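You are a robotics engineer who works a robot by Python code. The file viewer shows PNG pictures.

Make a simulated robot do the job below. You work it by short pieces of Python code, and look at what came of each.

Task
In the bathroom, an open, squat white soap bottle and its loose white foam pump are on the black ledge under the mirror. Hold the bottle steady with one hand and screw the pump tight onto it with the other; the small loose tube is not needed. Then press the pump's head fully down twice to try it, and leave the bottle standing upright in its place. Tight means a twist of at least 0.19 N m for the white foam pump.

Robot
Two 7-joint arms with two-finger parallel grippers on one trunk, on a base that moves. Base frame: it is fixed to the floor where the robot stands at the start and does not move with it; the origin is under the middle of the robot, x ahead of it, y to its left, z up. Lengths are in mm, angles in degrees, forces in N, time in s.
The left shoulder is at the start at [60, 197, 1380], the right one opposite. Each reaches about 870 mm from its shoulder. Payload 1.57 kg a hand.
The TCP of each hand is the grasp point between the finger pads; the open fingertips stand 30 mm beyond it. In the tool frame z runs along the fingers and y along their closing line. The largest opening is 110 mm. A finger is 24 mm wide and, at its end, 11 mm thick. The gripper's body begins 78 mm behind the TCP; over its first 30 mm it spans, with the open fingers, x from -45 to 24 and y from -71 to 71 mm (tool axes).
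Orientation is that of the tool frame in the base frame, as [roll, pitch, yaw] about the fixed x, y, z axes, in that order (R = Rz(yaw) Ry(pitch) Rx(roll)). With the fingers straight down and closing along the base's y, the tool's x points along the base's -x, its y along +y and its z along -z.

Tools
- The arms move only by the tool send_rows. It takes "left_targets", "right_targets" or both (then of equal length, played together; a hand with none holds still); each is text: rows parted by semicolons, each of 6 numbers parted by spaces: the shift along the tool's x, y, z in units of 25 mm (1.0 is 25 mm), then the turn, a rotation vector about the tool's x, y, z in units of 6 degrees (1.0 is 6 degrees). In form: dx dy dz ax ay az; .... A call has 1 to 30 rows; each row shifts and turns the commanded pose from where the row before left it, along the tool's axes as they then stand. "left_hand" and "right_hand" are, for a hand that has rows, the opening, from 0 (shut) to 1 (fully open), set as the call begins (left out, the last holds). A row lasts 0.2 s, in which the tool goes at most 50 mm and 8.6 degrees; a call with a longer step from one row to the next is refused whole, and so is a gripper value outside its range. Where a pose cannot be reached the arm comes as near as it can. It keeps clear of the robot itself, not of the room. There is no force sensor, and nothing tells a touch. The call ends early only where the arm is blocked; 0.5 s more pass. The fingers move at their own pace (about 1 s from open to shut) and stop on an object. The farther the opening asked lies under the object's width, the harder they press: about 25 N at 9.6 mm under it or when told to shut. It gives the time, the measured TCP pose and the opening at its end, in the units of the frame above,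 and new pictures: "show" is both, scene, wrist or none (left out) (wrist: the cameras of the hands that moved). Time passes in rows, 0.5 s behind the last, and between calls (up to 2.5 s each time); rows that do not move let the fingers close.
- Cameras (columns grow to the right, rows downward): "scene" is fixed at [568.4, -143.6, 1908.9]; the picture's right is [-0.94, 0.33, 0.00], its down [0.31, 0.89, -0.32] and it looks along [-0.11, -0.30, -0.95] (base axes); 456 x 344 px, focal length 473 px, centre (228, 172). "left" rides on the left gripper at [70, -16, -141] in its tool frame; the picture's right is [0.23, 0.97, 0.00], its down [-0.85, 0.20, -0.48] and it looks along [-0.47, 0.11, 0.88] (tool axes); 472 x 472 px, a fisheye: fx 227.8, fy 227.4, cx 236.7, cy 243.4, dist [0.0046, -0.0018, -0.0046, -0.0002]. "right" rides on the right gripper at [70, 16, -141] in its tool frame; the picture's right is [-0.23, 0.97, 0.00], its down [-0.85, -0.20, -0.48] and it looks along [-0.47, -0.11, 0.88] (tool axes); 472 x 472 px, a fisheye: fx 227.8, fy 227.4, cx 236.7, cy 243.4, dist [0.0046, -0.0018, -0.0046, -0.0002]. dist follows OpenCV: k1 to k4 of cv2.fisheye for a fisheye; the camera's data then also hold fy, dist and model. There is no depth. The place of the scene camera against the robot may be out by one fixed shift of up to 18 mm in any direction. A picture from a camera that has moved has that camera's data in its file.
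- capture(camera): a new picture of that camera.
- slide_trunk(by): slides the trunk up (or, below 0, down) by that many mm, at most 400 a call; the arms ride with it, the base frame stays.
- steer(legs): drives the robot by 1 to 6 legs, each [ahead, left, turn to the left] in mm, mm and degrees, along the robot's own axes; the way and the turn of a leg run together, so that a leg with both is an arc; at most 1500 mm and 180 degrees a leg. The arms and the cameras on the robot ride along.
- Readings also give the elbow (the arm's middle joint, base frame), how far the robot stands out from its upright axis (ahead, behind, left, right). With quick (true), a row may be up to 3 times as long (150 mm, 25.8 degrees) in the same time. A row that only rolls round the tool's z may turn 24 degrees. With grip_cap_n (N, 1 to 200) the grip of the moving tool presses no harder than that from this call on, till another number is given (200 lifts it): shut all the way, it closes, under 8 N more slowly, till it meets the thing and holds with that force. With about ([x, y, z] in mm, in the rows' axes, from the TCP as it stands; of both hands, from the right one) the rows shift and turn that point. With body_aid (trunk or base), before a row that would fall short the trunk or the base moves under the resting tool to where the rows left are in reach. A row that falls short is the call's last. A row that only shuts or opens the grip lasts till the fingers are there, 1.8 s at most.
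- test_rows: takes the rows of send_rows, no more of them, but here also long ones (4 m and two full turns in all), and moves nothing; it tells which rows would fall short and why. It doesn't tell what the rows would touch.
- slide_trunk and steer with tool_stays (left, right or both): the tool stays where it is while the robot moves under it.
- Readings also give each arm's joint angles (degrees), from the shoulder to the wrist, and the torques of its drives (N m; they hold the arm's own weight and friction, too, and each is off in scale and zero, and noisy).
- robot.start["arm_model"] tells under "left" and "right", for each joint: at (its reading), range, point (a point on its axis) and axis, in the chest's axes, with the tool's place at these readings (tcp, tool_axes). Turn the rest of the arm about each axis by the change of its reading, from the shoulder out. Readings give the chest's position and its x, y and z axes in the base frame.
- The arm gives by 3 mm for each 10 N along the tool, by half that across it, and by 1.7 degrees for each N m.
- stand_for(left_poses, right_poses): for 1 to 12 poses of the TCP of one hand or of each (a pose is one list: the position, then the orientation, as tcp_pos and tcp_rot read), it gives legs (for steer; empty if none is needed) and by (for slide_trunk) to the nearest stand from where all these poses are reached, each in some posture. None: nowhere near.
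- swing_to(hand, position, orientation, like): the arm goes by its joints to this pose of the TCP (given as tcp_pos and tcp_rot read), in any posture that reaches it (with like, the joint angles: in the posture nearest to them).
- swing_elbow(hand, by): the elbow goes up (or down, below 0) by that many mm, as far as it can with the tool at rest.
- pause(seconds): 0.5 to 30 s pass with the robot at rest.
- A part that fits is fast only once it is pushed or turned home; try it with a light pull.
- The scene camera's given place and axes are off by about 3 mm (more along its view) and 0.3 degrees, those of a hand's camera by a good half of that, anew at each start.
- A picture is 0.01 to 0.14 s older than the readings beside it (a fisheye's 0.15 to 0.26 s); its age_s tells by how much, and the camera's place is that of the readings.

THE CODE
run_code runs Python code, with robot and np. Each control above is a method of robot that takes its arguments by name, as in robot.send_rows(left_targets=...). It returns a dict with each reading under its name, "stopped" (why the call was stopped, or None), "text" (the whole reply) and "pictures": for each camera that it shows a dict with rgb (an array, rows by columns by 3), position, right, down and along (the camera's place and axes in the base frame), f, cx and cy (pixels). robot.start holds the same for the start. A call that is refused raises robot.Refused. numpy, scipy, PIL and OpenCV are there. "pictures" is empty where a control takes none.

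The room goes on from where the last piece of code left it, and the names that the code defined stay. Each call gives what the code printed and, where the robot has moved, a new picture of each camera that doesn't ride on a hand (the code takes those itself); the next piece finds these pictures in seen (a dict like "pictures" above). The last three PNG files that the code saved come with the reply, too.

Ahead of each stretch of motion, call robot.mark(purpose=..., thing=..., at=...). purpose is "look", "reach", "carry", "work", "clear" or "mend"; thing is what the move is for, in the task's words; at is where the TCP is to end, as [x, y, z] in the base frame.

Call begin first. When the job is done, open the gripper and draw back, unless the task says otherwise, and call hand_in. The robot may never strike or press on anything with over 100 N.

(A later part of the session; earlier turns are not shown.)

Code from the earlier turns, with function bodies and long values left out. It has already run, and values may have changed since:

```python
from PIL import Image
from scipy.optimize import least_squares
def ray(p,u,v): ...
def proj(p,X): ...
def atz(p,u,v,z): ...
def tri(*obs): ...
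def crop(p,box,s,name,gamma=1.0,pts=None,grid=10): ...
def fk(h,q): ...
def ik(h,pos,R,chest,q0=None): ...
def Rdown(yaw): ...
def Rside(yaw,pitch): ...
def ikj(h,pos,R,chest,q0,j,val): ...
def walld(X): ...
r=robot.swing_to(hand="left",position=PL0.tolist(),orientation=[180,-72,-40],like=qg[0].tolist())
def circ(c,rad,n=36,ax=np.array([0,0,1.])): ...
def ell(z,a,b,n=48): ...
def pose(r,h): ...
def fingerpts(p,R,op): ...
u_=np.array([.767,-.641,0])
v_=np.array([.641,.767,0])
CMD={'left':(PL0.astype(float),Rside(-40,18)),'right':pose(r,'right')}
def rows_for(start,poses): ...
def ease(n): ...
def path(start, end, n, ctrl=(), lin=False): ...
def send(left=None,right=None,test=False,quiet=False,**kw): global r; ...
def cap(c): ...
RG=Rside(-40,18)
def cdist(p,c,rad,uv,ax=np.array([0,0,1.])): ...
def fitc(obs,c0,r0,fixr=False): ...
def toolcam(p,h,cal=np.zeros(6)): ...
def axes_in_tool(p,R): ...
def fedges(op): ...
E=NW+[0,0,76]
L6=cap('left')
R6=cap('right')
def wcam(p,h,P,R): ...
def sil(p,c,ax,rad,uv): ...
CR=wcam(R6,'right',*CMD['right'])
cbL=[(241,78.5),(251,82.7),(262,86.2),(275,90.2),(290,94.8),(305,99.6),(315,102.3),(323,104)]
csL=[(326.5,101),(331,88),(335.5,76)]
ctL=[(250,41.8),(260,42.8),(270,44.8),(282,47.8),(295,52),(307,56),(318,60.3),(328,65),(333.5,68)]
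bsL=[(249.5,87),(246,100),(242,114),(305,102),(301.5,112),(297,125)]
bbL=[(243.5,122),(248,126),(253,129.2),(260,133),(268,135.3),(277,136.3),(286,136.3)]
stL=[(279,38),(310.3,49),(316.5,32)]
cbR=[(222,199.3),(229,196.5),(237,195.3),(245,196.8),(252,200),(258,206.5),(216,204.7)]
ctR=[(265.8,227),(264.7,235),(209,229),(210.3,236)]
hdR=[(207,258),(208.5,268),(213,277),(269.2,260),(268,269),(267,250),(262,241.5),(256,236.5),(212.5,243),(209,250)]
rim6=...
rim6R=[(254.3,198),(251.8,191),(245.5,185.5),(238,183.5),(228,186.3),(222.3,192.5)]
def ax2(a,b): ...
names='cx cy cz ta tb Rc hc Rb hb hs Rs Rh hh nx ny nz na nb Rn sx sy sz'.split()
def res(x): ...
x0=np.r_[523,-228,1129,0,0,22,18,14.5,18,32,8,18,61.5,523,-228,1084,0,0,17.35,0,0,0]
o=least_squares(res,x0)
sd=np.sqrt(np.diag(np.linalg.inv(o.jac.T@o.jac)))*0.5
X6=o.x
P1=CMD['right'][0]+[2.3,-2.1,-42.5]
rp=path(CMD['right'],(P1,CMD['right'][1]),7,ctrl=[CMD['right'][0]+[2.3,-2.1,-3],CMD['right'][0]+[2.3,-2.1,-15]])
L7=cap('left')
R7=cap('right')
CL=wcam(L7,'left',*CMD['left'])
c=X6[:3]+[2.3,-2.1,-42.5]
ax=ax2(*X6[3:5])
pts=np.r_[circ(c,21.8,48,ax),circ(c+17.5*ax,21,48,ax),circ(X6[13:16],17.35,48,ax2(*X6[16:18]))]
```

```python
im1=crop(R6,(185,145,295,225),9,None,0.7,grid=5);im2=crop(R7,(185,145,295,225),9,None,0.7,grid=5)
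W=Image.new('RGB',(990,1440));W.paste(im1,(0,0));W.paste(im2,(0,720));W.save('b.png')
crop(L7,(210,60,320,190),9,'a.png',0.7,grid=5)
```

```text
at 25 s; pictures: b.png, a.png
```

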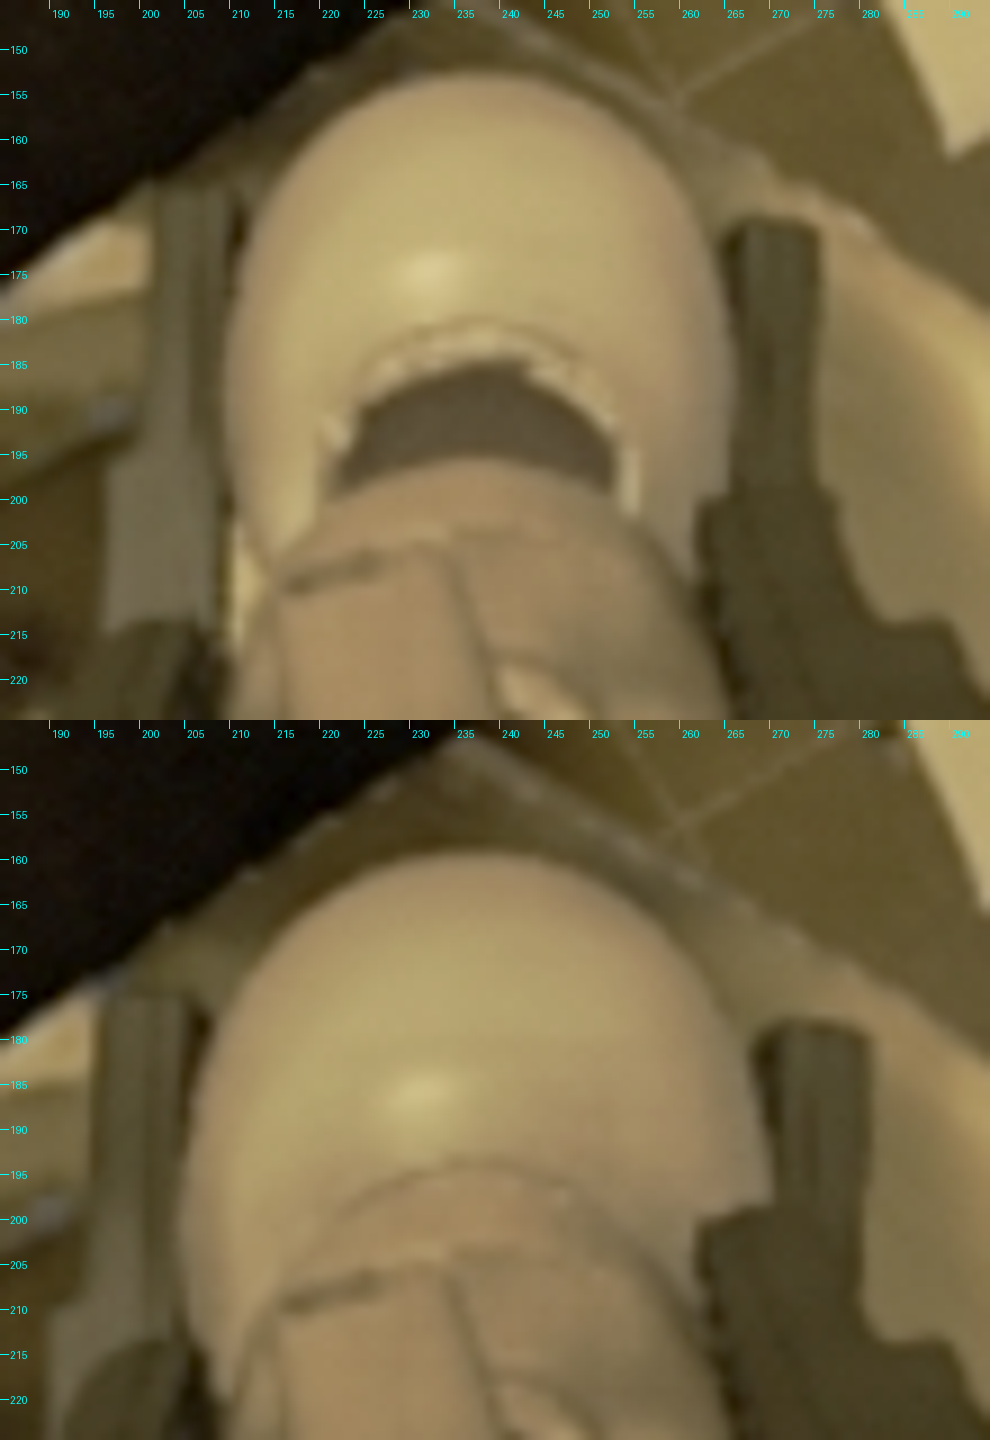

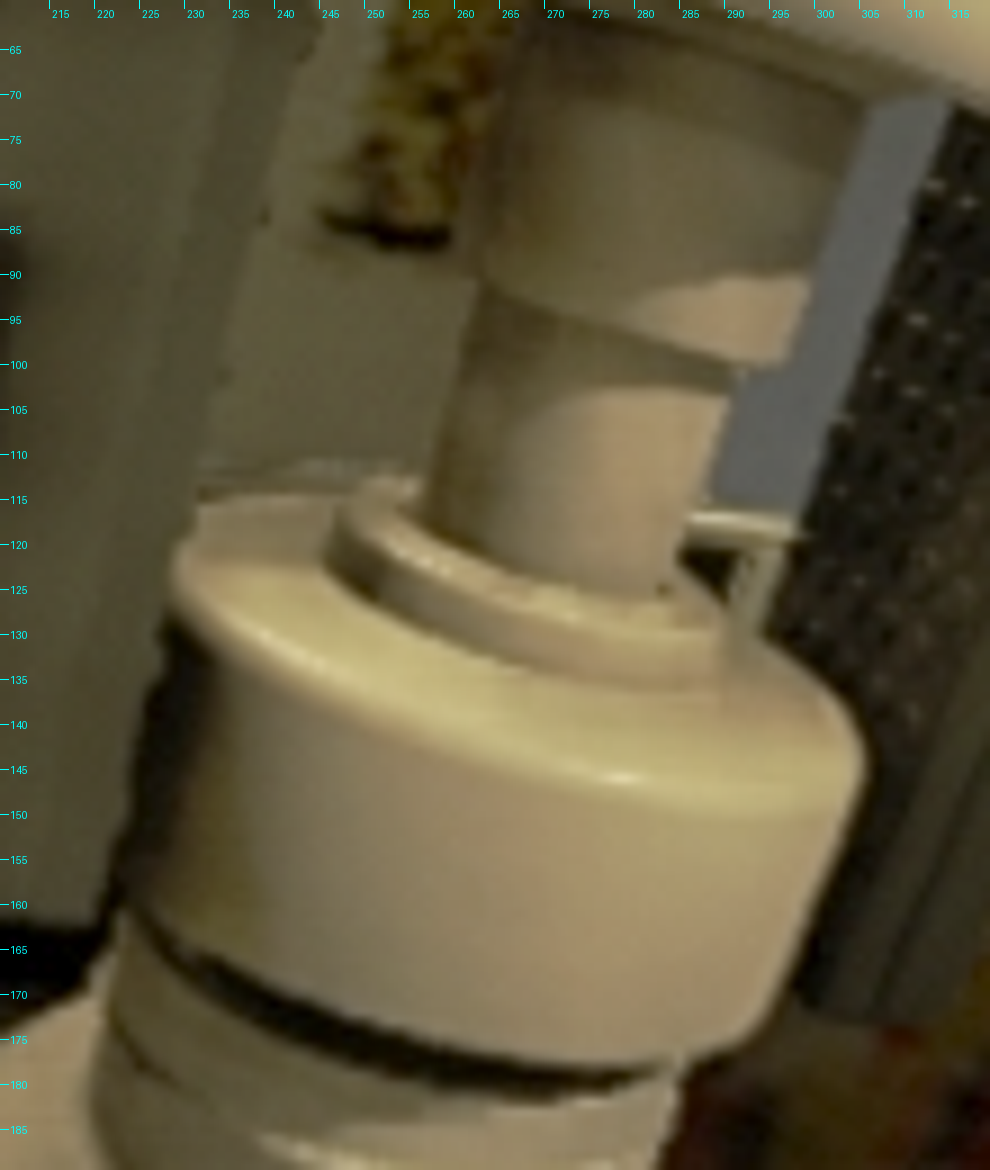

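```python
cb7=[(228,164.5),(235,168.5),(245,173),(255,176),(265,177.7),(275,178),(283,177.3),(290,175.5)]
cs7=[(296,169),(300,160),(304.5,149)];ct7=[(234,115),(242,114.3),(296,131.5),(302,137)];st7=[(262,92.5),(256.5,114),(290.5,104),(285.5,119)]
tips0=np.array([CMD['left'][0]+RG@[12,s*39,29.5] for s in(-1,1)]);print(proj(CR,tips0))
def res2(x):
    o=res(x[:22]);d=x[22:25];T=x[25:31].reshape(2,3)
    c=x[:3]+d;ax=ax2(*x[3:5]);Rc,hc,Rb,hb,hs,Rs,Rh,hh=x[5:13]
    cr=dict(CR);cr['position']=CR['position']+x[19:22];c7=dict(cr);c7['position']=cr['position']+d
    t6=np.array([(205.5,165),(270.8,168.5)]);t7=np.array([(200.3,175.3),(275.8,177.7)])
    if proj(CR,tips0)[0,0]>240: t6=t6[::-1];t7=t7[::-1]
    return np.r_[o,cdist(CL,c,Rc,cb7,ax),sil(CL,c,ax,Rc,cs7),cdist(CL,c+hc*ax,Rc-.8,ct7,ax),sil(CL,c,ax,Rs,st7),(proj(cr,T)-t6).ravel(),(proj(c7,T)-t7).ravel(),(T-tips0).ravel()/2*.5,(d-[2.6,-2.7,-42.8])/1.2*.5]
o=least_squares(res2,np.r_[X6,2.3,-2.1,-42.5,tips0.ravel()]);x=o.x;Cv=np.linalg.inv(o.jac.T@o.jac)*.25
print({k:round(float(v),2) for k,v in zip(names,x)},x[22:25].round(2),(x[25:].reshape(2,3)-tips0).round(1));print(o.fun.round(1))
off=x[:3]+x[22:25]-x[13:16];J=np.zeros((3,len(x)));J[:,:3]=J[:,22:25]=np.eye(3);J[:,13:16]=-np.eye(3)
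print('collar bottom - rim',off.round(2),'sd',np.sqrt(np.diag(J@Cv@J.T)).round(2),'u,v',off@u_,off@v_)
X7=x
print('pump in right tool',Rdown(156).T@(x[:3]-E-x[19:22]))
```

```text
[[204.84693348 165.66002822]
 [270.8396483  169.03798753]]
{'cx': 521.76, 'cy': -225.8, 'cz': 1130.56, 'ta': -0.89, 'tb': -0.12, 'Rc': 21.88, 'hc': 17.54, 'Rb': 13.47, 'hb': 22.04, 'hs': 37.88, 'Rs': 7.36, 'Rh': 18.84, 'hh': 60.09, 'nx': 524.07, 'ny': -227.86, 'nz': 1084.53, 'na': -0.68, 'nb': -0.42, 'Rn': 17.38, 'sx': -0.03, 'sy': 1.92, 'sz': 2.75} [  2.75  -2.15 -41.45] [[-0.3  1.5  0.6]
 [ 0.4  1.4 -0.5]]
[-0.4  0.2  0.2  0.1 -0.1  0.  -0.2 -0.1  0.8  0.2 -0.   0.7  0.1  0.
 -0.1  0.1 -0.1 -0.2 -0.2 -0.2  0.2  0.2  0.4 -0.4 -0.2  0.2 -0.3 -0.3
  0.1  1.   0.7 -0.4 -1.1  0.3  0.1 -0.4  0.1  0.3  0.3  0.1  0.2 -0.2
 -0.2 -0.9  0.1  0.  -0.  -0.6 -0.6 -0.5 -0.5  0.9 -0.5  0.5 -0.8  0.2
  0.8  0.7 -0.4  0.1 -0.1  0.   0.   0.1 -0.2  0.1  0.   0.1 -0.1  0.
 -0.   0.2 -0.  -0.1 -0.1  0.   0.1  0.1  0.1  0.1  0.1 -0.1 -0.3 -0.
  0.8  1.1 -0.1  0.1 -0.6  0.6  0.9  0.7  0.7  0.4 -0.1 -0.9 -1.3 -0.9
  0.3  0.4  0.2 -0.1  0.1  0.4  0.   0.1 -0.6  0.1  0.4 -0.   0.3 -0.2
 -0.4  0.1 -0.4  0.3  0.4 -0.1  0.4  0.1  0.1  0.4 -0.1  0.1  0.2  0.6]
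collar bottom - rim [ 0.44 -0.1   4.57] sd [0.44 0.5  0.31] u,v 0.4014539531029147 0.21065066340820748
pump in right tool [-1.29078001 -0.17712979 32.18631343]
at 25 s; pictures: none, as the robot has not moved
```

```python
P2=CMD['right'][0]+[-0.3,0.4,-11]
robot.mark(purpose="carry",thing="foam pump onto the soap bottle's thread",at=P2.round().tolist())
send(None,path(CMD['right'],(P2,CMD['right'][1]),4))
L8=cap('left');R8=cap('right')
c7=X7[:3]+X7[22:25];ax=ax2(*X7[3:5])
c=c7+[-0.3,0.4,-11]
pts=np.r_[circ(c,21.88,48,ax),circ(c+17.5*ax,21,48,ax)]
crop(L8,(200,110,320,230),9,'a.png',0.8,pts=proj(CL,pts),grid=5)
crop(R8,(180,140,300,290),7,'b.png',0.9)
```

```text
left [ 519.4 -226.9 1030.4] err [-0.5 -0.9  0.4] [ 0.1   0.31 -0.28] open 65.8 q [-2.8, 86.7, 33.2, 103.4, -18.6, -64.9, 143.8] tq [0.41, -14.82, 6.08, -1.41, -0.89, -1.27, 0.05]
right [ 525.9 -229.  1105.2] err [ 1.   1.1 -1.3] [-0.04 -0.09 -0.2 ] open 43.3 q [24.7, 53.8, 41.3, 97.1, -46.3, 47.3, -118.0] tq [0.11, -16.21, 4.33, -3.99, -0.06, -0.11, 0.06]
at 26 s; pictures: scene, a.png, b.png
```

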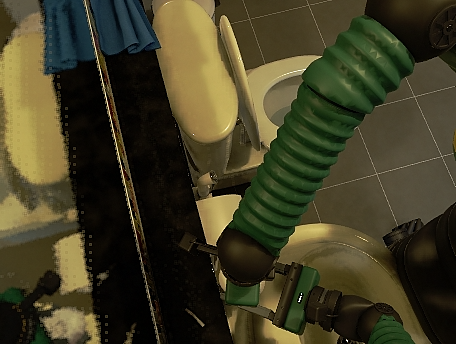

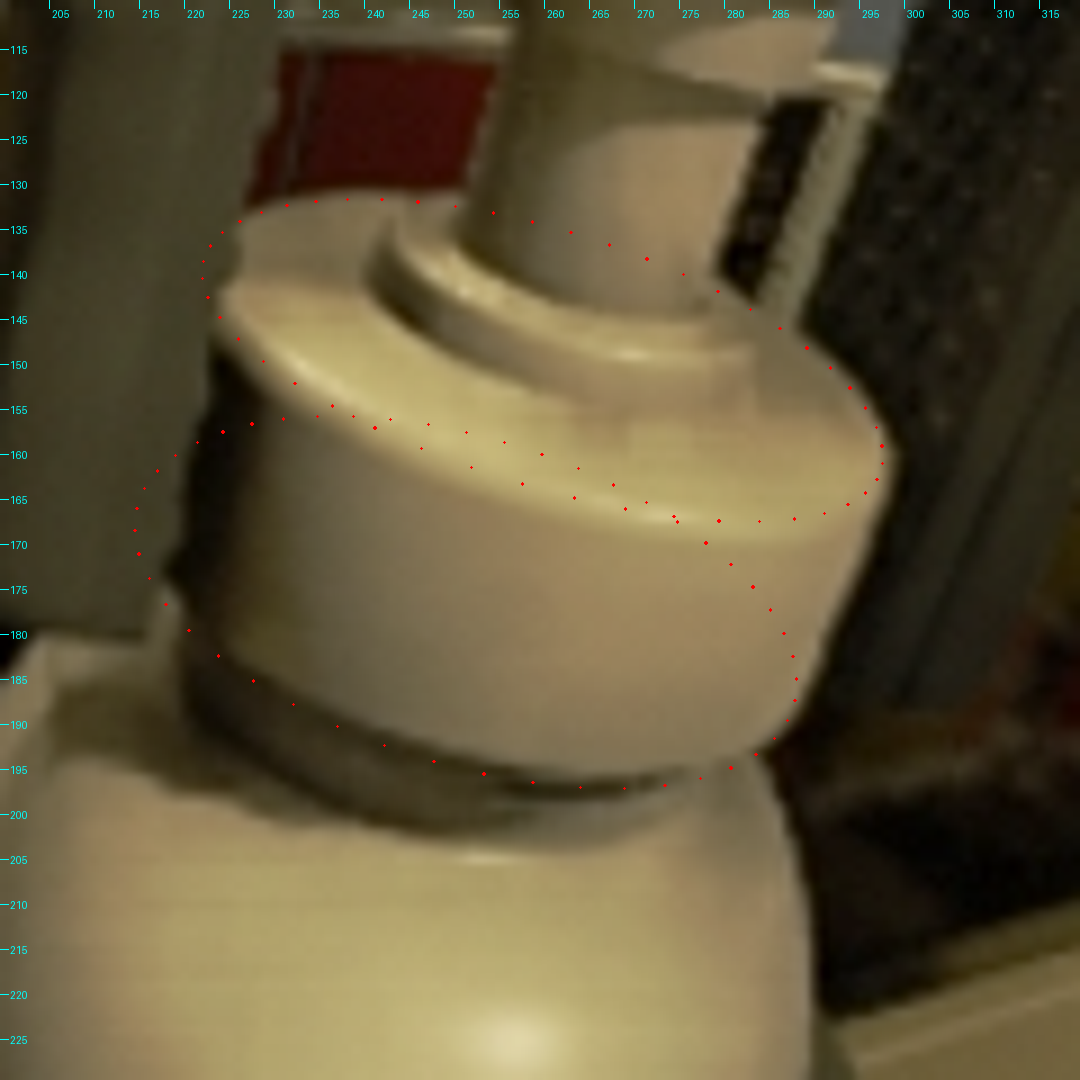

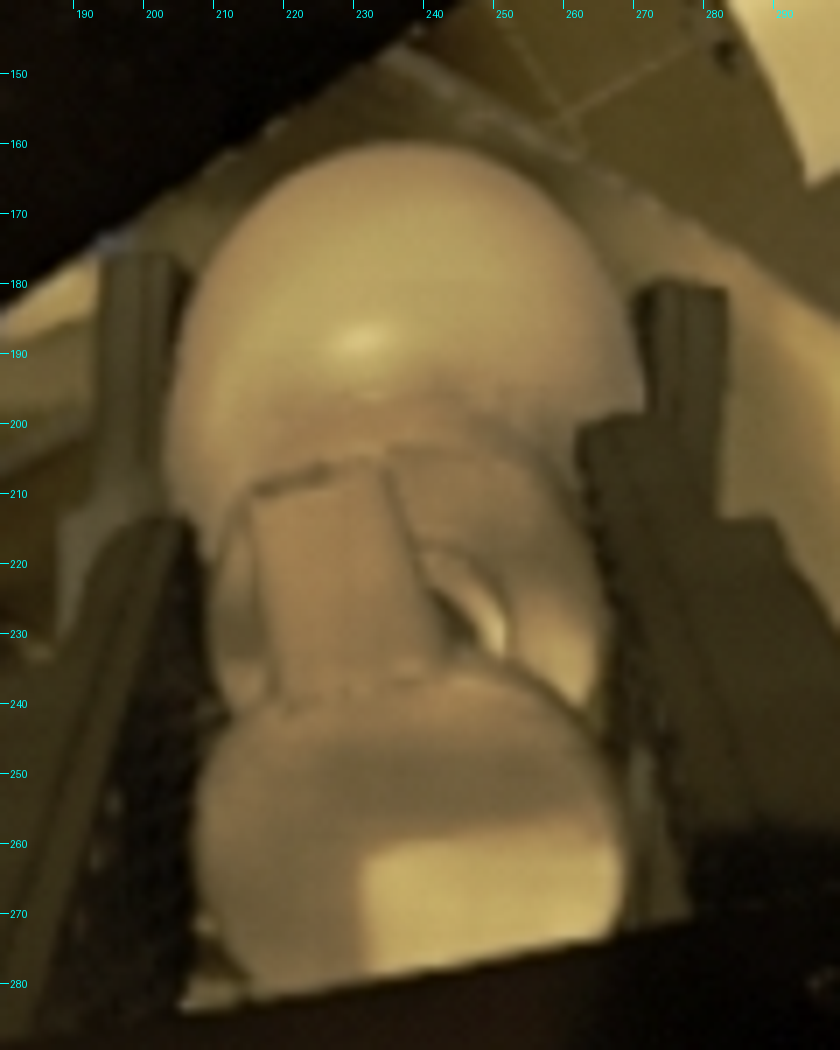

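```python
OFF=np.array([-1.25,-0.18,0])
YAW=156.
AXP=CMD['right'][0]+CMD['right'][1]@OFF   # point on the pump's axis at TCP height
def screw(deg,n,extra=0.,pitch=4.0,off=None):
    off=OFF if off is None else off
    out=[]
    for e in (np.cumsum(w:=np.minimum(1,np.minimum(np.arange(n)+1,n-np.arange(n))/2))/w.sum()):
        R=Rdown(YAW-deg*e);a=AXP-[0,0,pitch*deg*e/360+extra*min(1,e*4)]
        out.append((a-R@off,R))
    return out
def commit(ps,deg,off=None):
    global YAW,AXP
    off=OFF if off is None else off
    YAW-=deg;AXP=ps[-1][0]+ps[-1][1]@off
t=send(None,screw(345,30,1.5),test=True)
rp=screw(180,23,1.5)
robot.mark(purpose="work",thing="screw the foam pump onto the soap bottle",at=rp[-1][0].round().tolist())
send(None,rp);commit(rp,180)
L9=cap('left');R9=cap('right')
c=c7+[-0.3,0.4,-11-3.5]
pts=np.r_[circ(c,21.88,48,ax),circ(c+17.5*ax,21,48,ax)]
crop(L9,(200,110,320,230),9,'a.png',0.8,pts=proj(CL,pts),grid=5)
crop(R9,(180,140,300,290),7,'b.png',0.9)
```

```text
every row is in reach
left [ 520.6 -226.1 1030.2] err [ 0.7 -0.1  0.2] [ 0.08  0.19 -0.29] open 65.8 q [-2.8, 86.9, 33.1, 103.2, -18.8, -64.9, 143.8] tq [0.68, -16.05, 7.15, -1.67, -1.29, -1.58, 0.11]
right [ 524.6 -229.6 1102.5] err [ 1.8 -0.8 -0.5] [-0.37  0.16 -0.1 ] open 43.3 q [-4.7, 45.5, 0.7, 97.5, -1.4, 36.9, 30.4] tq [-0.83, -14.71, 0.21, -4.86, 0.37, 0.27, 0.08]
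at 31 s; pictures: scene, a.png, b.png
```

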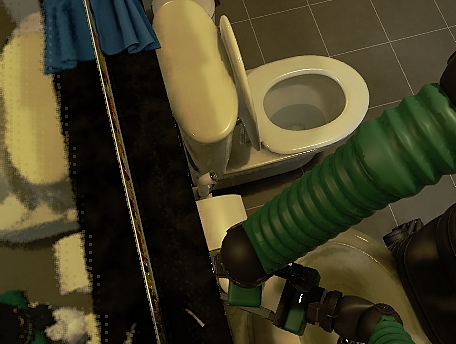

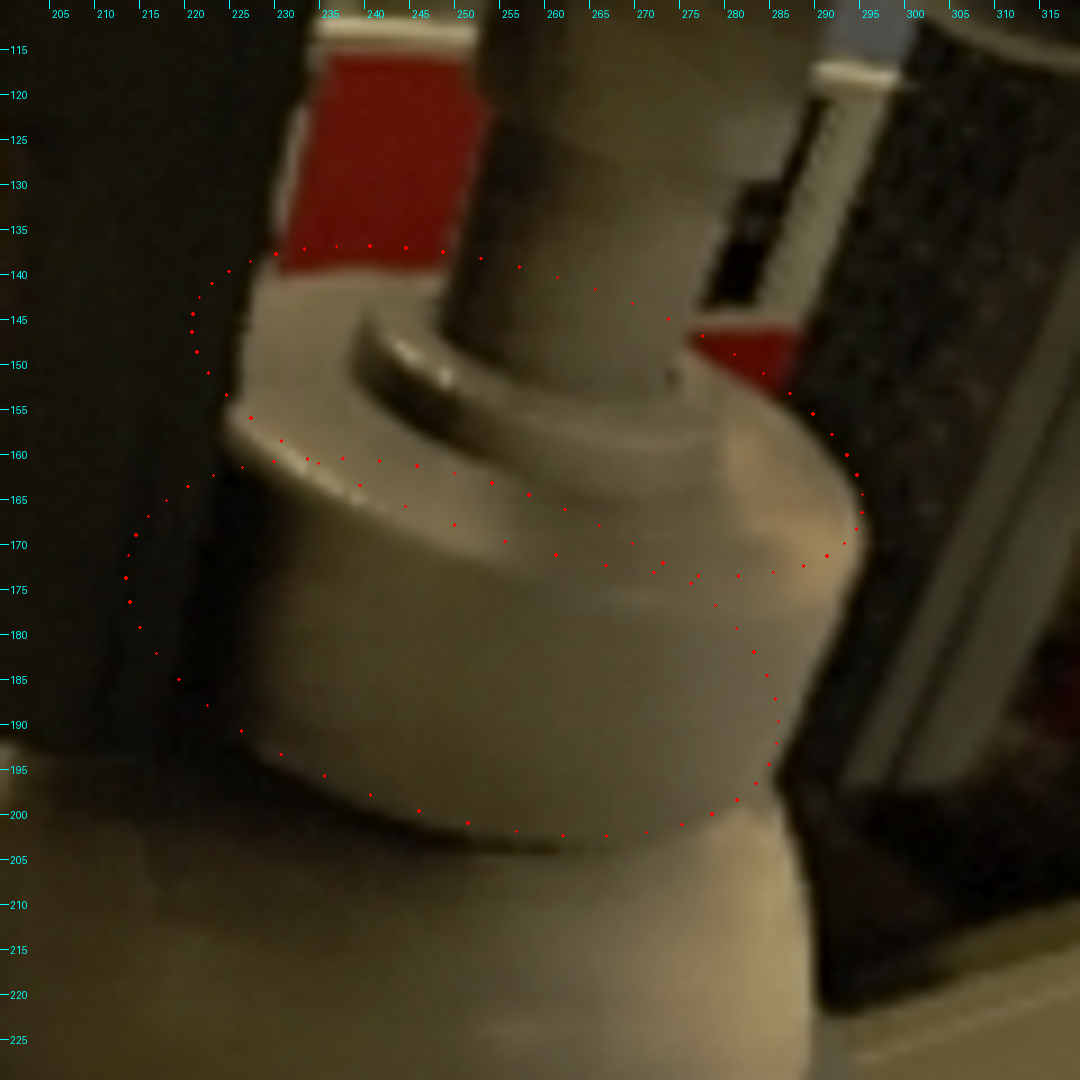

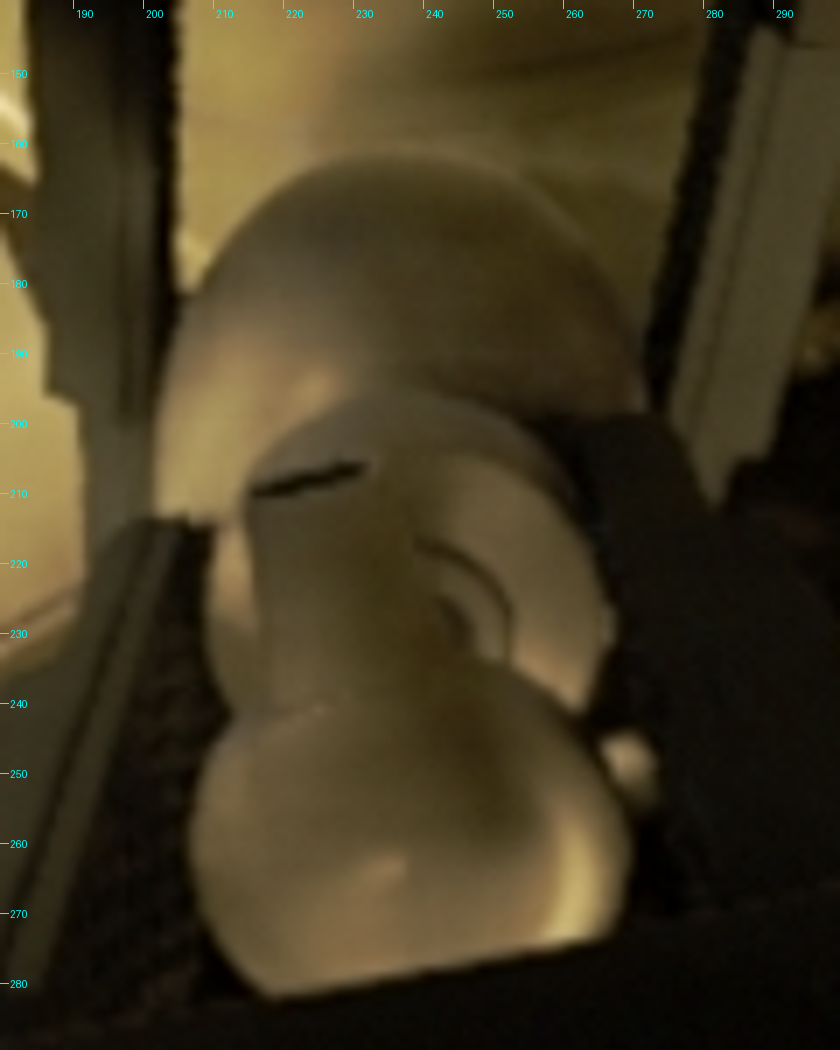

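```python
HIST=[]
def turn(deg,n=None,extra=0.,pitch=4.0,**kw):
    n=n or int(np.ceil(deg/8.4))+1
    rp=screw(deg,n,extra,pitch)
    robot.mark(purpose="work",thing="screw the foam pump tight",at=rp[-1][0].round().tolist())
    send(None,rp,**kw);commit(rp,deg)
    l,rr=cap('left'),cap('right');HIST.append((YAW,l,rr,r));print('yaw',YAW,'axis',AXP.round(1))
    show2(l,rr)
    return l,rr
def norm(p,box):
    q=dict(p);a=p['rgb'].astype(float);x0,y0,x1,y1=box
    q['rgb']=np.clip(a*240/np.percentile(a[y0:y1,x0:x1],99.5),0,255).astype(np.uint8);return q
def show2(l,rr,name='a.png'):
    b1=(195,120,315,240);b2=(190,175,290,295)
    pts=np.r_[circ(c7+[-0.3,0.4,-14.5],21.88,24,ax),circ(c7+[-0.3,0.4,-14.5]+17.5*ax,21,24,ax)]
    im1=crop(norm(l,b1),b1,7,None,0.7,pts=proj(CL,pts));im2=crop(norm(rr,b2),b2,7,None,0.8,pts=[(215,210.5),(233,206),(219,240),(242,236)])
    W=Image.new('RGB',(im1.width+im2.width,840));W.paste(im1,(0,0));W.paste(im2,(im1.width,0));W.save(name)
turn(40);
```

```text
left [ 520.7 -226.3 1030.1] err [ 0.8 -0.3  0.1] [ 0.34 -0.03 -0.24] open 65.8 q [-2.9, 86.8, 33.0, 103.2, -18.6, -65.0, 143.5] tq [0.71, -15.97, 7.06, -1.85, -1.2, -1.86, 0.23]
right [ 525.1 -229.4 1102. ] err [ 1.7 -1.2 -0.6] [-0.09 -0.04 -0.2 ] open 43.3 q [-12.0, 46.0, -9.0, 97.3, 10.2, 37.3, 61.7] tq [-0.91, -15.45, -0.7, -4.04, 0.25, 0.15, 0.13]
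yaw -64.0 axis [ 523.8 -229.4 1102.6]
at 33 s; pictures: scene, a.png
```

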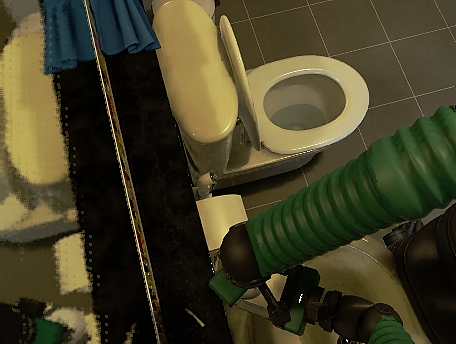

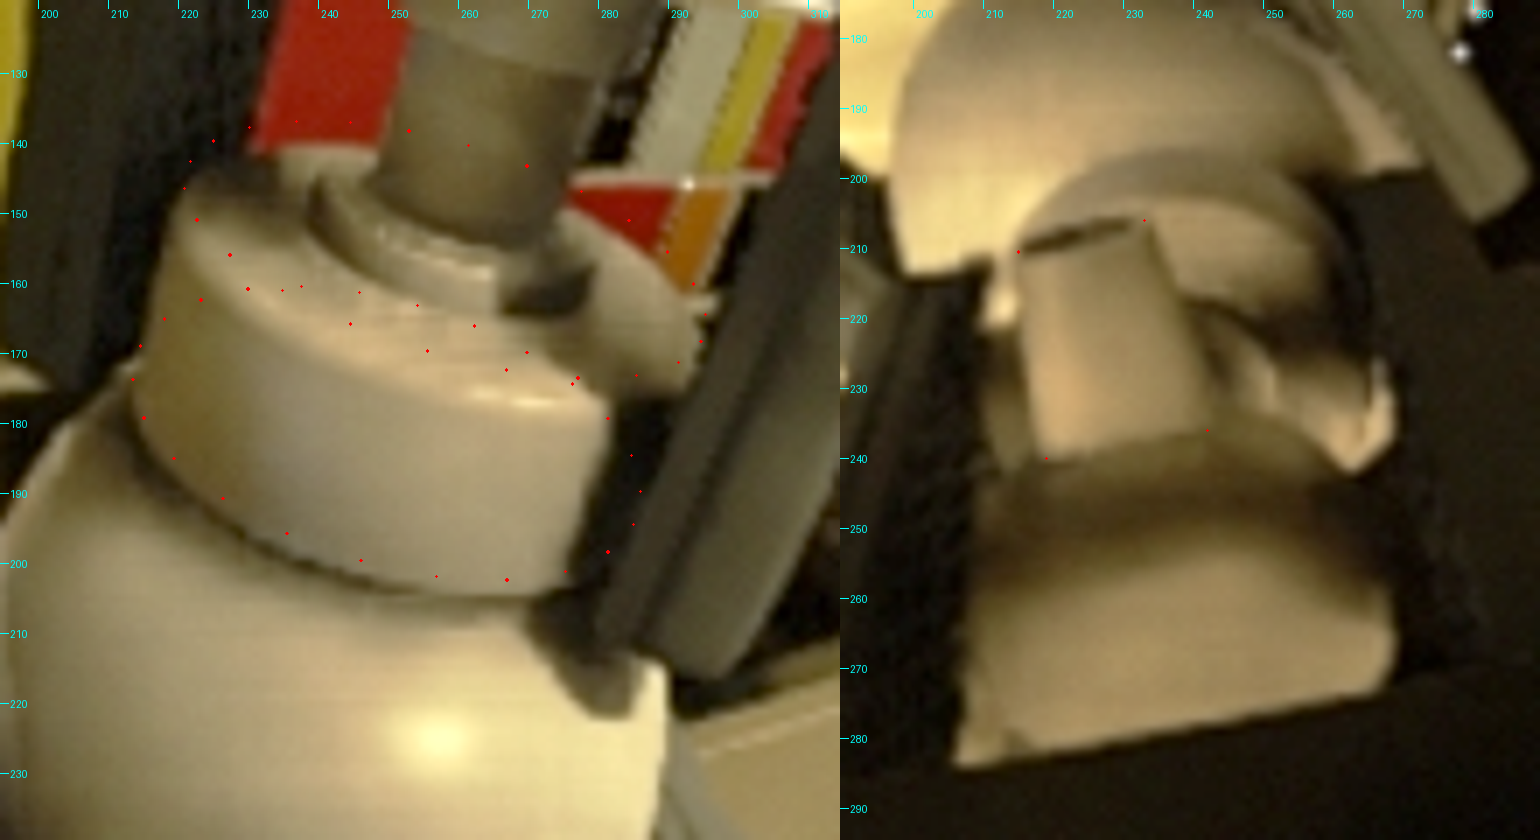

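```python
turn(40);
```

```text
left [ 520.7 -226.5 1030.2] err [ 0.8 -0.5  0.2] [ 0.13  0.15 -0.2 ] open 65.8 q [-2.9, 86.9, 33.1, 103.2, -18.7, -64.9, 143.8] tq [0.7, -15.54, 7.05, -1.75, -1.19, -1.72, 0.13]
right [ 524.3 -227.8 1101.5] err [-0.   0.5 -0.6] [ 0.02  0.1  -0.1 ] open 43.5 q [-18.8, 47.4, -18.3, 97.0, 21.4, 38.9, 93.2] tq [-0.2, -15.04, -1.83, -4.79, 0.06, -0.18, 0.13]
yaw -104.0 axis [ 523.8 -229.4 1102.1]
at 34 s; pictures: scene, a.png
```

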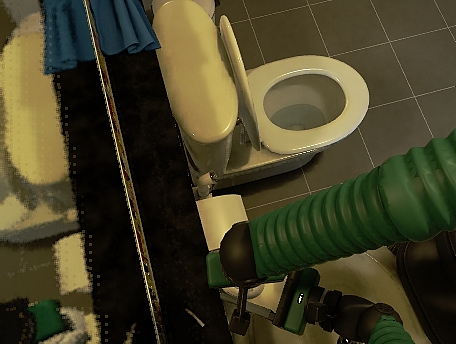

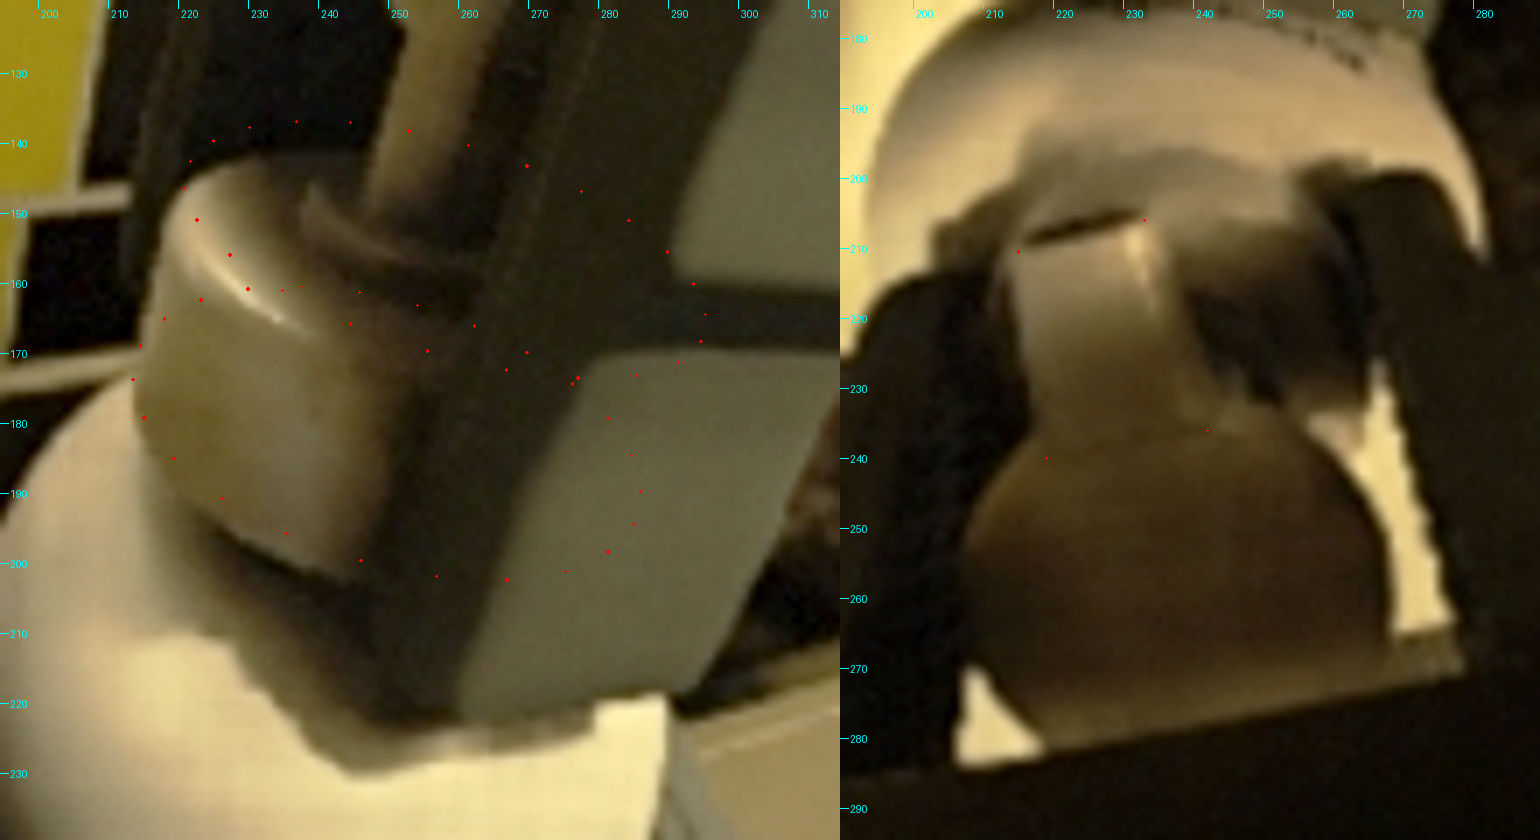

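```python
turn(40);
```

```text
left [ 520.7 -226.2 1030.2] err [ 0.8 -0.2  0.2] [ 0.06  0.21 -0.19] open 65.8 q [-2.8, 86.8, 33.1, 103.2, -18.7, -64.7, 143.8] tq [0.65, -15.89, 6.64, -0.96, -0.94, -1.49, 0.1]
right [ 526.1 -228.3 1100.5] err [ 1.2  0.5 -1.2] [0.1 0.2 0.1] open 43.5 q [-25.1, 49.7, -27.4, 96.7, 31.9, 41.5, 125.6] tq [0.48, -15.93, -3.75, -5.27, 0.16, -0.29, 0.06]
yaw -144.0 axis [ 523.8 -229.4 1101.7]
at 36 s; pictures: scene, a.png
```

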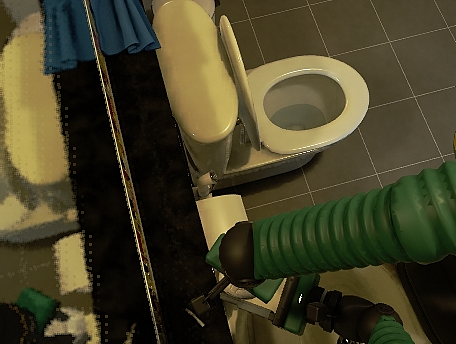

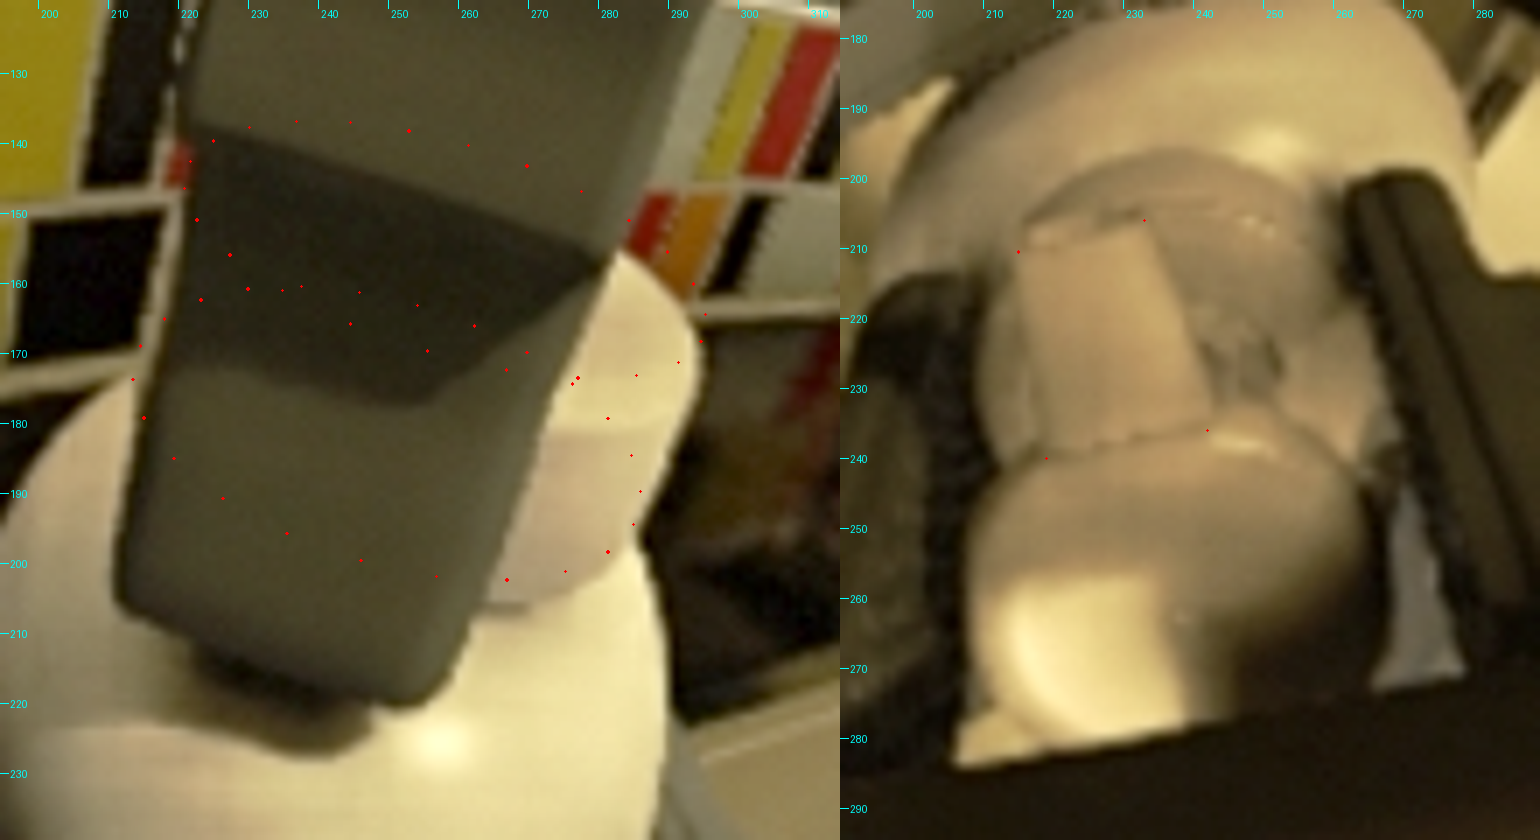

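```python
turn(40);
```

```text
left [ 520.9 -225.2 1030.8] err [1.  0.8 0.8] [ 0.08  0.19 -0.19] open 65.8 q [-2.8, 86.5, 33.3, 103.5, -18.4, -64.7, 143.7] tq [0.67, -14.95, 6.02, -1.35, -1.12, -1.58, 0.1]
right [ 525.4 -229.5 1099.8] err [ 0.3  0.2 -1.4] [-0.1   0.01 -0.2 ] open 43.5 q [-30.1, 51.8, -34.7, 96.8, 39.7, 44.2, 160.4] tq [0.22, -14.77, -3.96, -5.07, 0.04, -0.33, 0.16]
yaw -184.0 axis [ 523.8 -229.4 1101.2]
at 37 s; pictures: scene, a.png
```

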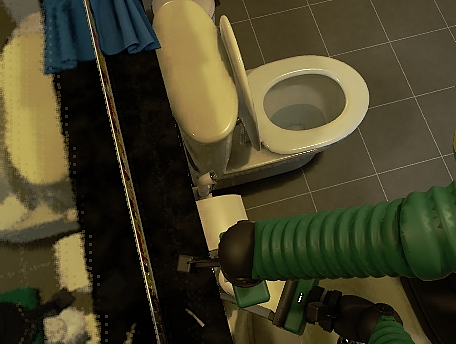

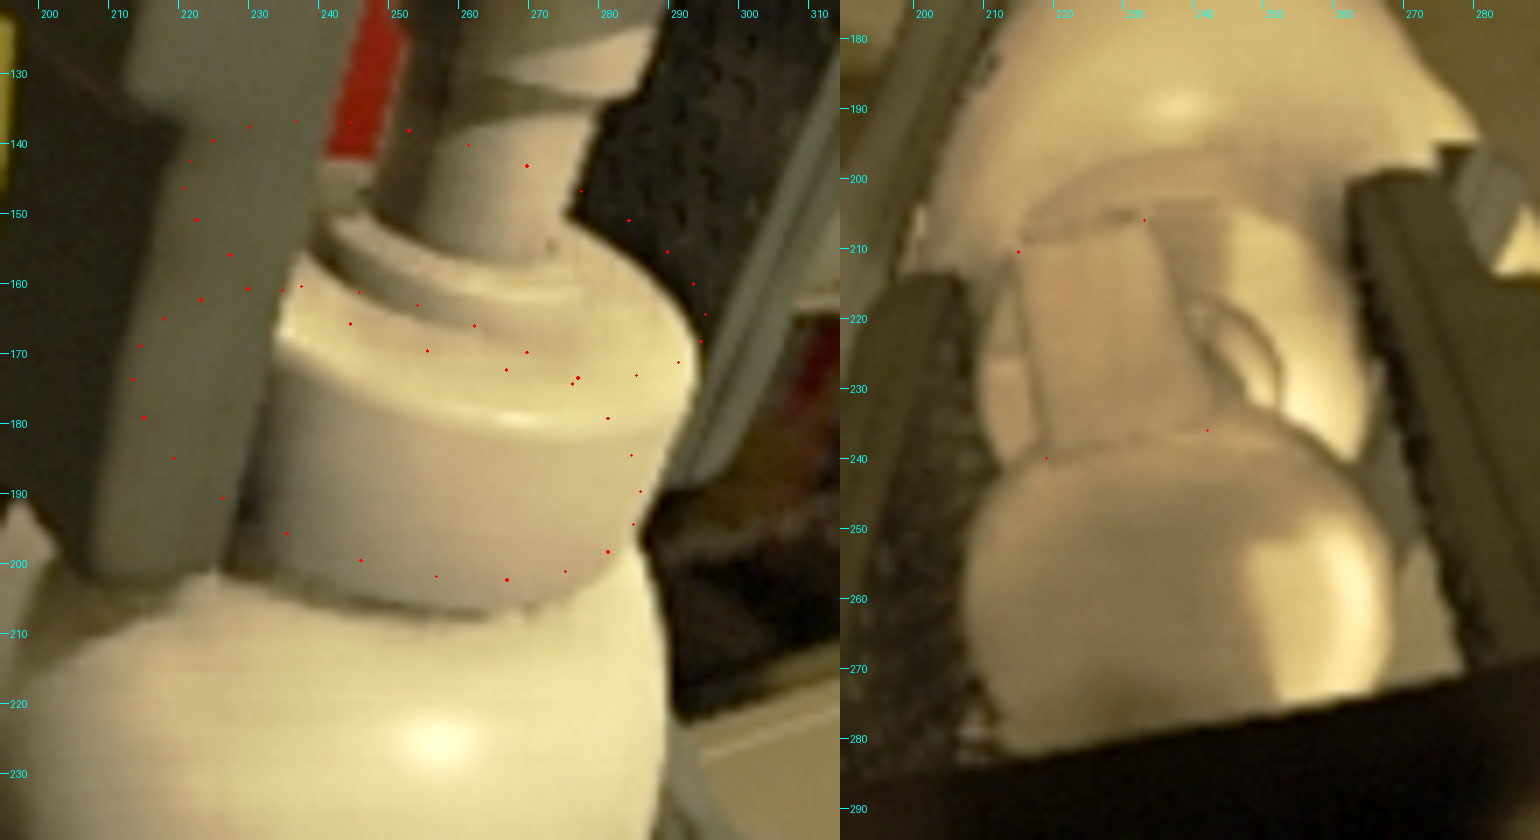

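```python
robot.mark(purpose="work",thing="grip the foam pump's collar anew for the next turn",at=AXP.round().tolist())
send(None,[CMD['right']],right_hand=0.74)
A2=AXP+[0,0,0.8]
back=np.array([8,16,22,22,22,22,22,22,22,14,8.]);print(back.sum())
rp=[];y=YAW
for i,b in enumerate(back):
    y+=b;rp.append((A2.copy(),Rdown(y)))
send(None,rp,test=True)
send(None,rp)
YAW=y;AXP=A2;OFF=np.zeros(3)
l,rr=cap('left'),cap('right')
crop(norm(l,(195,120,315,240)),(170,40,350,240),5,'a.png',0.7,pts=proj(CL,circ(c7+[-0.3,0.4,-17.4],21.88,24,ax)))
crop(norm(rr,(190,175,290,295)),(150,160,330,310),6,'b.png',0.8,pts=proj(toolcam(rr,'right'),np.r_[circ([0,0,-28.5],18.6),circ([0,0,15.7],21.8)]))
```

```text
left [ 520.7 -224.7 1030.9] err [0.8 1.3 0.9] [-0.01  0.14 -0.09] open 65.8 q [-2.7, 86.5, 33.3, 103.5, -18.5, -64.9, 143.7] tq [0.54, -15.24, 5.97, -1.22, -0.86, -1.35, 0.03]
right [ 525.9 -230.6 1099.3] err [ 0.8 -0.9 -1.9] [-0.09  0.11 -0.1 ] open 81.1 q [-29.9, 52.0, -34.6, 96.7, 39.8, 44.2, 160.3] tq [0.17, -15.37, -3.8, -4.88, 0.05, -0.1, 0.06]
200.0
every row is in reach
left [ 520.8 -225.  1030.8] err [0.9 1.  0.8] [ 0.06  0.21 -0.09] open 65.8 q [-2.8, 86.6, 33.2, 103.5, -18.5, -64.9, 143.7] tq [0.56, -15.1, 6.0, -1.31, -0.86, -1.35, 0.05]
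right [ 524.2 -229.4 1101.4] err [ 0.4  0.  -0.6] [ 0.06 -0.19  0.2 ] open 81.1 q [3.9, 46.1, 11.8, 97.5, -14.2, 37.5, -0.5] tq [-0.23, -16.73, 1.29, -4.89, 0.07, 0.0, 0.07]
at 42 s; pictures: scene, a.png, b.png
```

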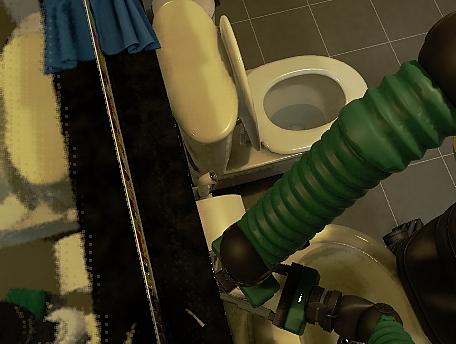

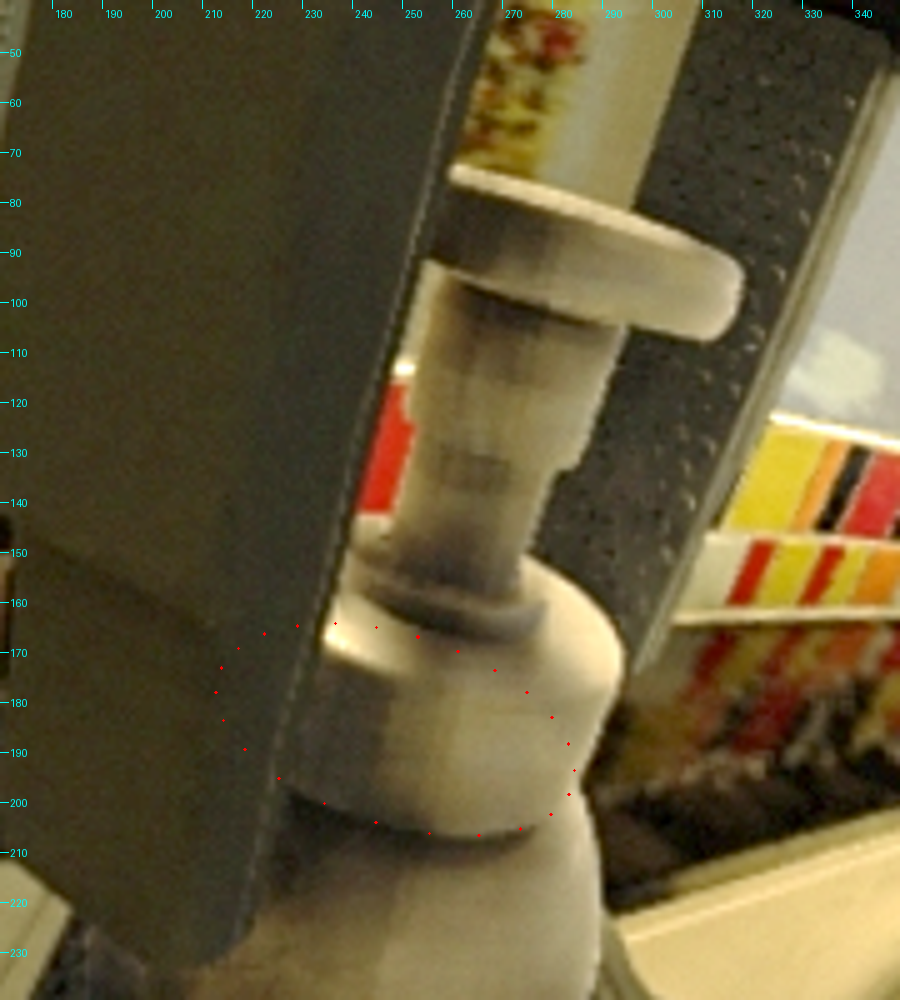

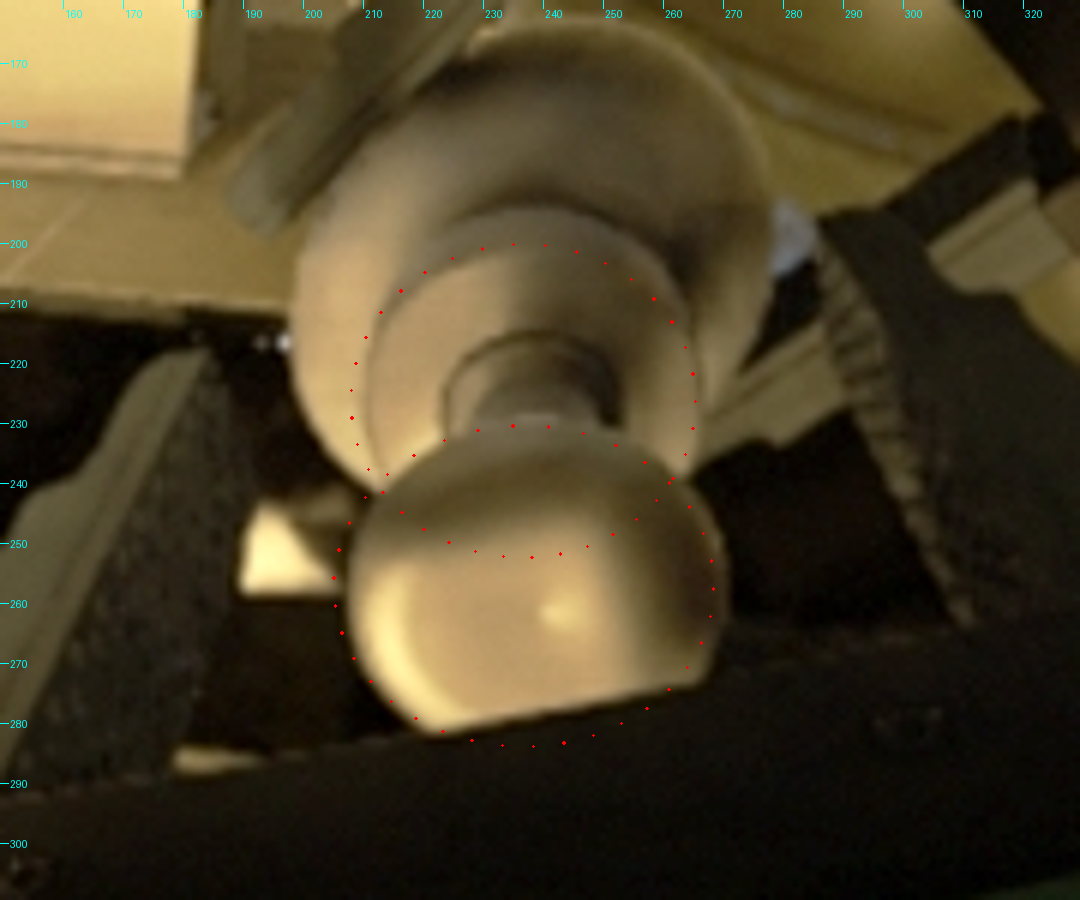

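```python
AXP=AXP+Rdown(YAW)@[0,0.8,0]
robot.mark(purpose="work",thing="grip the foam pump's collar anew for the next turn",at=AXP.round().tolist())
send(None,[(AXP.copy(),Rdown(YAW))]+[(AXP.copy(),Rdown(YAW))]*2,right_hand=0.0,grip_cap_n=14)
def show2(l,rr,name='a.png'):
    b1=(190,50,370,230);b2=(180,175,300,300)
    pts=circ(c7+[-0.3,0.4,-17.4],21.88,24,ax)
    az=np.radians(180+YAW+160+NZ)
    tip=c7+[-0.3,0.4,-17.4]+57*ax+np.array([np.cos(az),np.sin(az),0])*np.array([20,25,30,34])[:,None]
    im1=crop(norm(l,b1),b1,5,None,0.7,pts=proj(CL,np.r_[pts,tip]));im2=crop(norm(rr,b2),b2,6,None,0.8)
    W=Image.new('RGB',(im1.width+im2.width,900));W.paste(im1,(0,0));W.paste(im2,(im1.width,0));W.save(name)
NZ=0
if r['right_opening']<45: turn(50)
```

```text
left [ 520.6 -225.2 1031. ] err [0.7 0.8 1. ] [ 0.08  0.19 -0.09] open 65.8 q [-2.8, 86.6, 33.3, 103.5, -18.4, -64.8, 143.7] tq [0.69, -14.87, 5.53, -1.29, -0.67, -1.28, 0.05]
right [ 523.8 -229.5 1101.6] err [ 0.2 -0.8 -0.4] [ 0.34 -0.11  0.1 ] open 43.2 q [4.2, 46.1, 12.0, 97.5, -14.0, 37.5, -0.8] tq [0.15, -16.8, 1.01, -5.18, -0.01, 0.09, 0.04]
left [ 521.  -225.1 1031.1] err [1.1 0.9 1.1] [ 0.08  0.19 -0.09] open 65.7 q [-2.8, 86.5, 33.2, 103.4, -18.5, -64.7, 143.7] tq [0.74, -14.67, 5.76, -0.97, -0.91, -1.45, 0.09]
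right [ 524.5 -229.4 1101.1] err [ 0.9 -0.7 -0.4] [0.06 0.08 0.2 ] open 43.2 q [-5.1, 45.8, -0.3, 97.0, 0.3, 37.2, 38.4] tq [0.02, -16.92, -0.59, -5.37, -0.05, -0.26, 0.11]
yaw -34.0 axis [ 523.6 -228.7 1101.5]
at 46 s; pictures: scene, a.png
```

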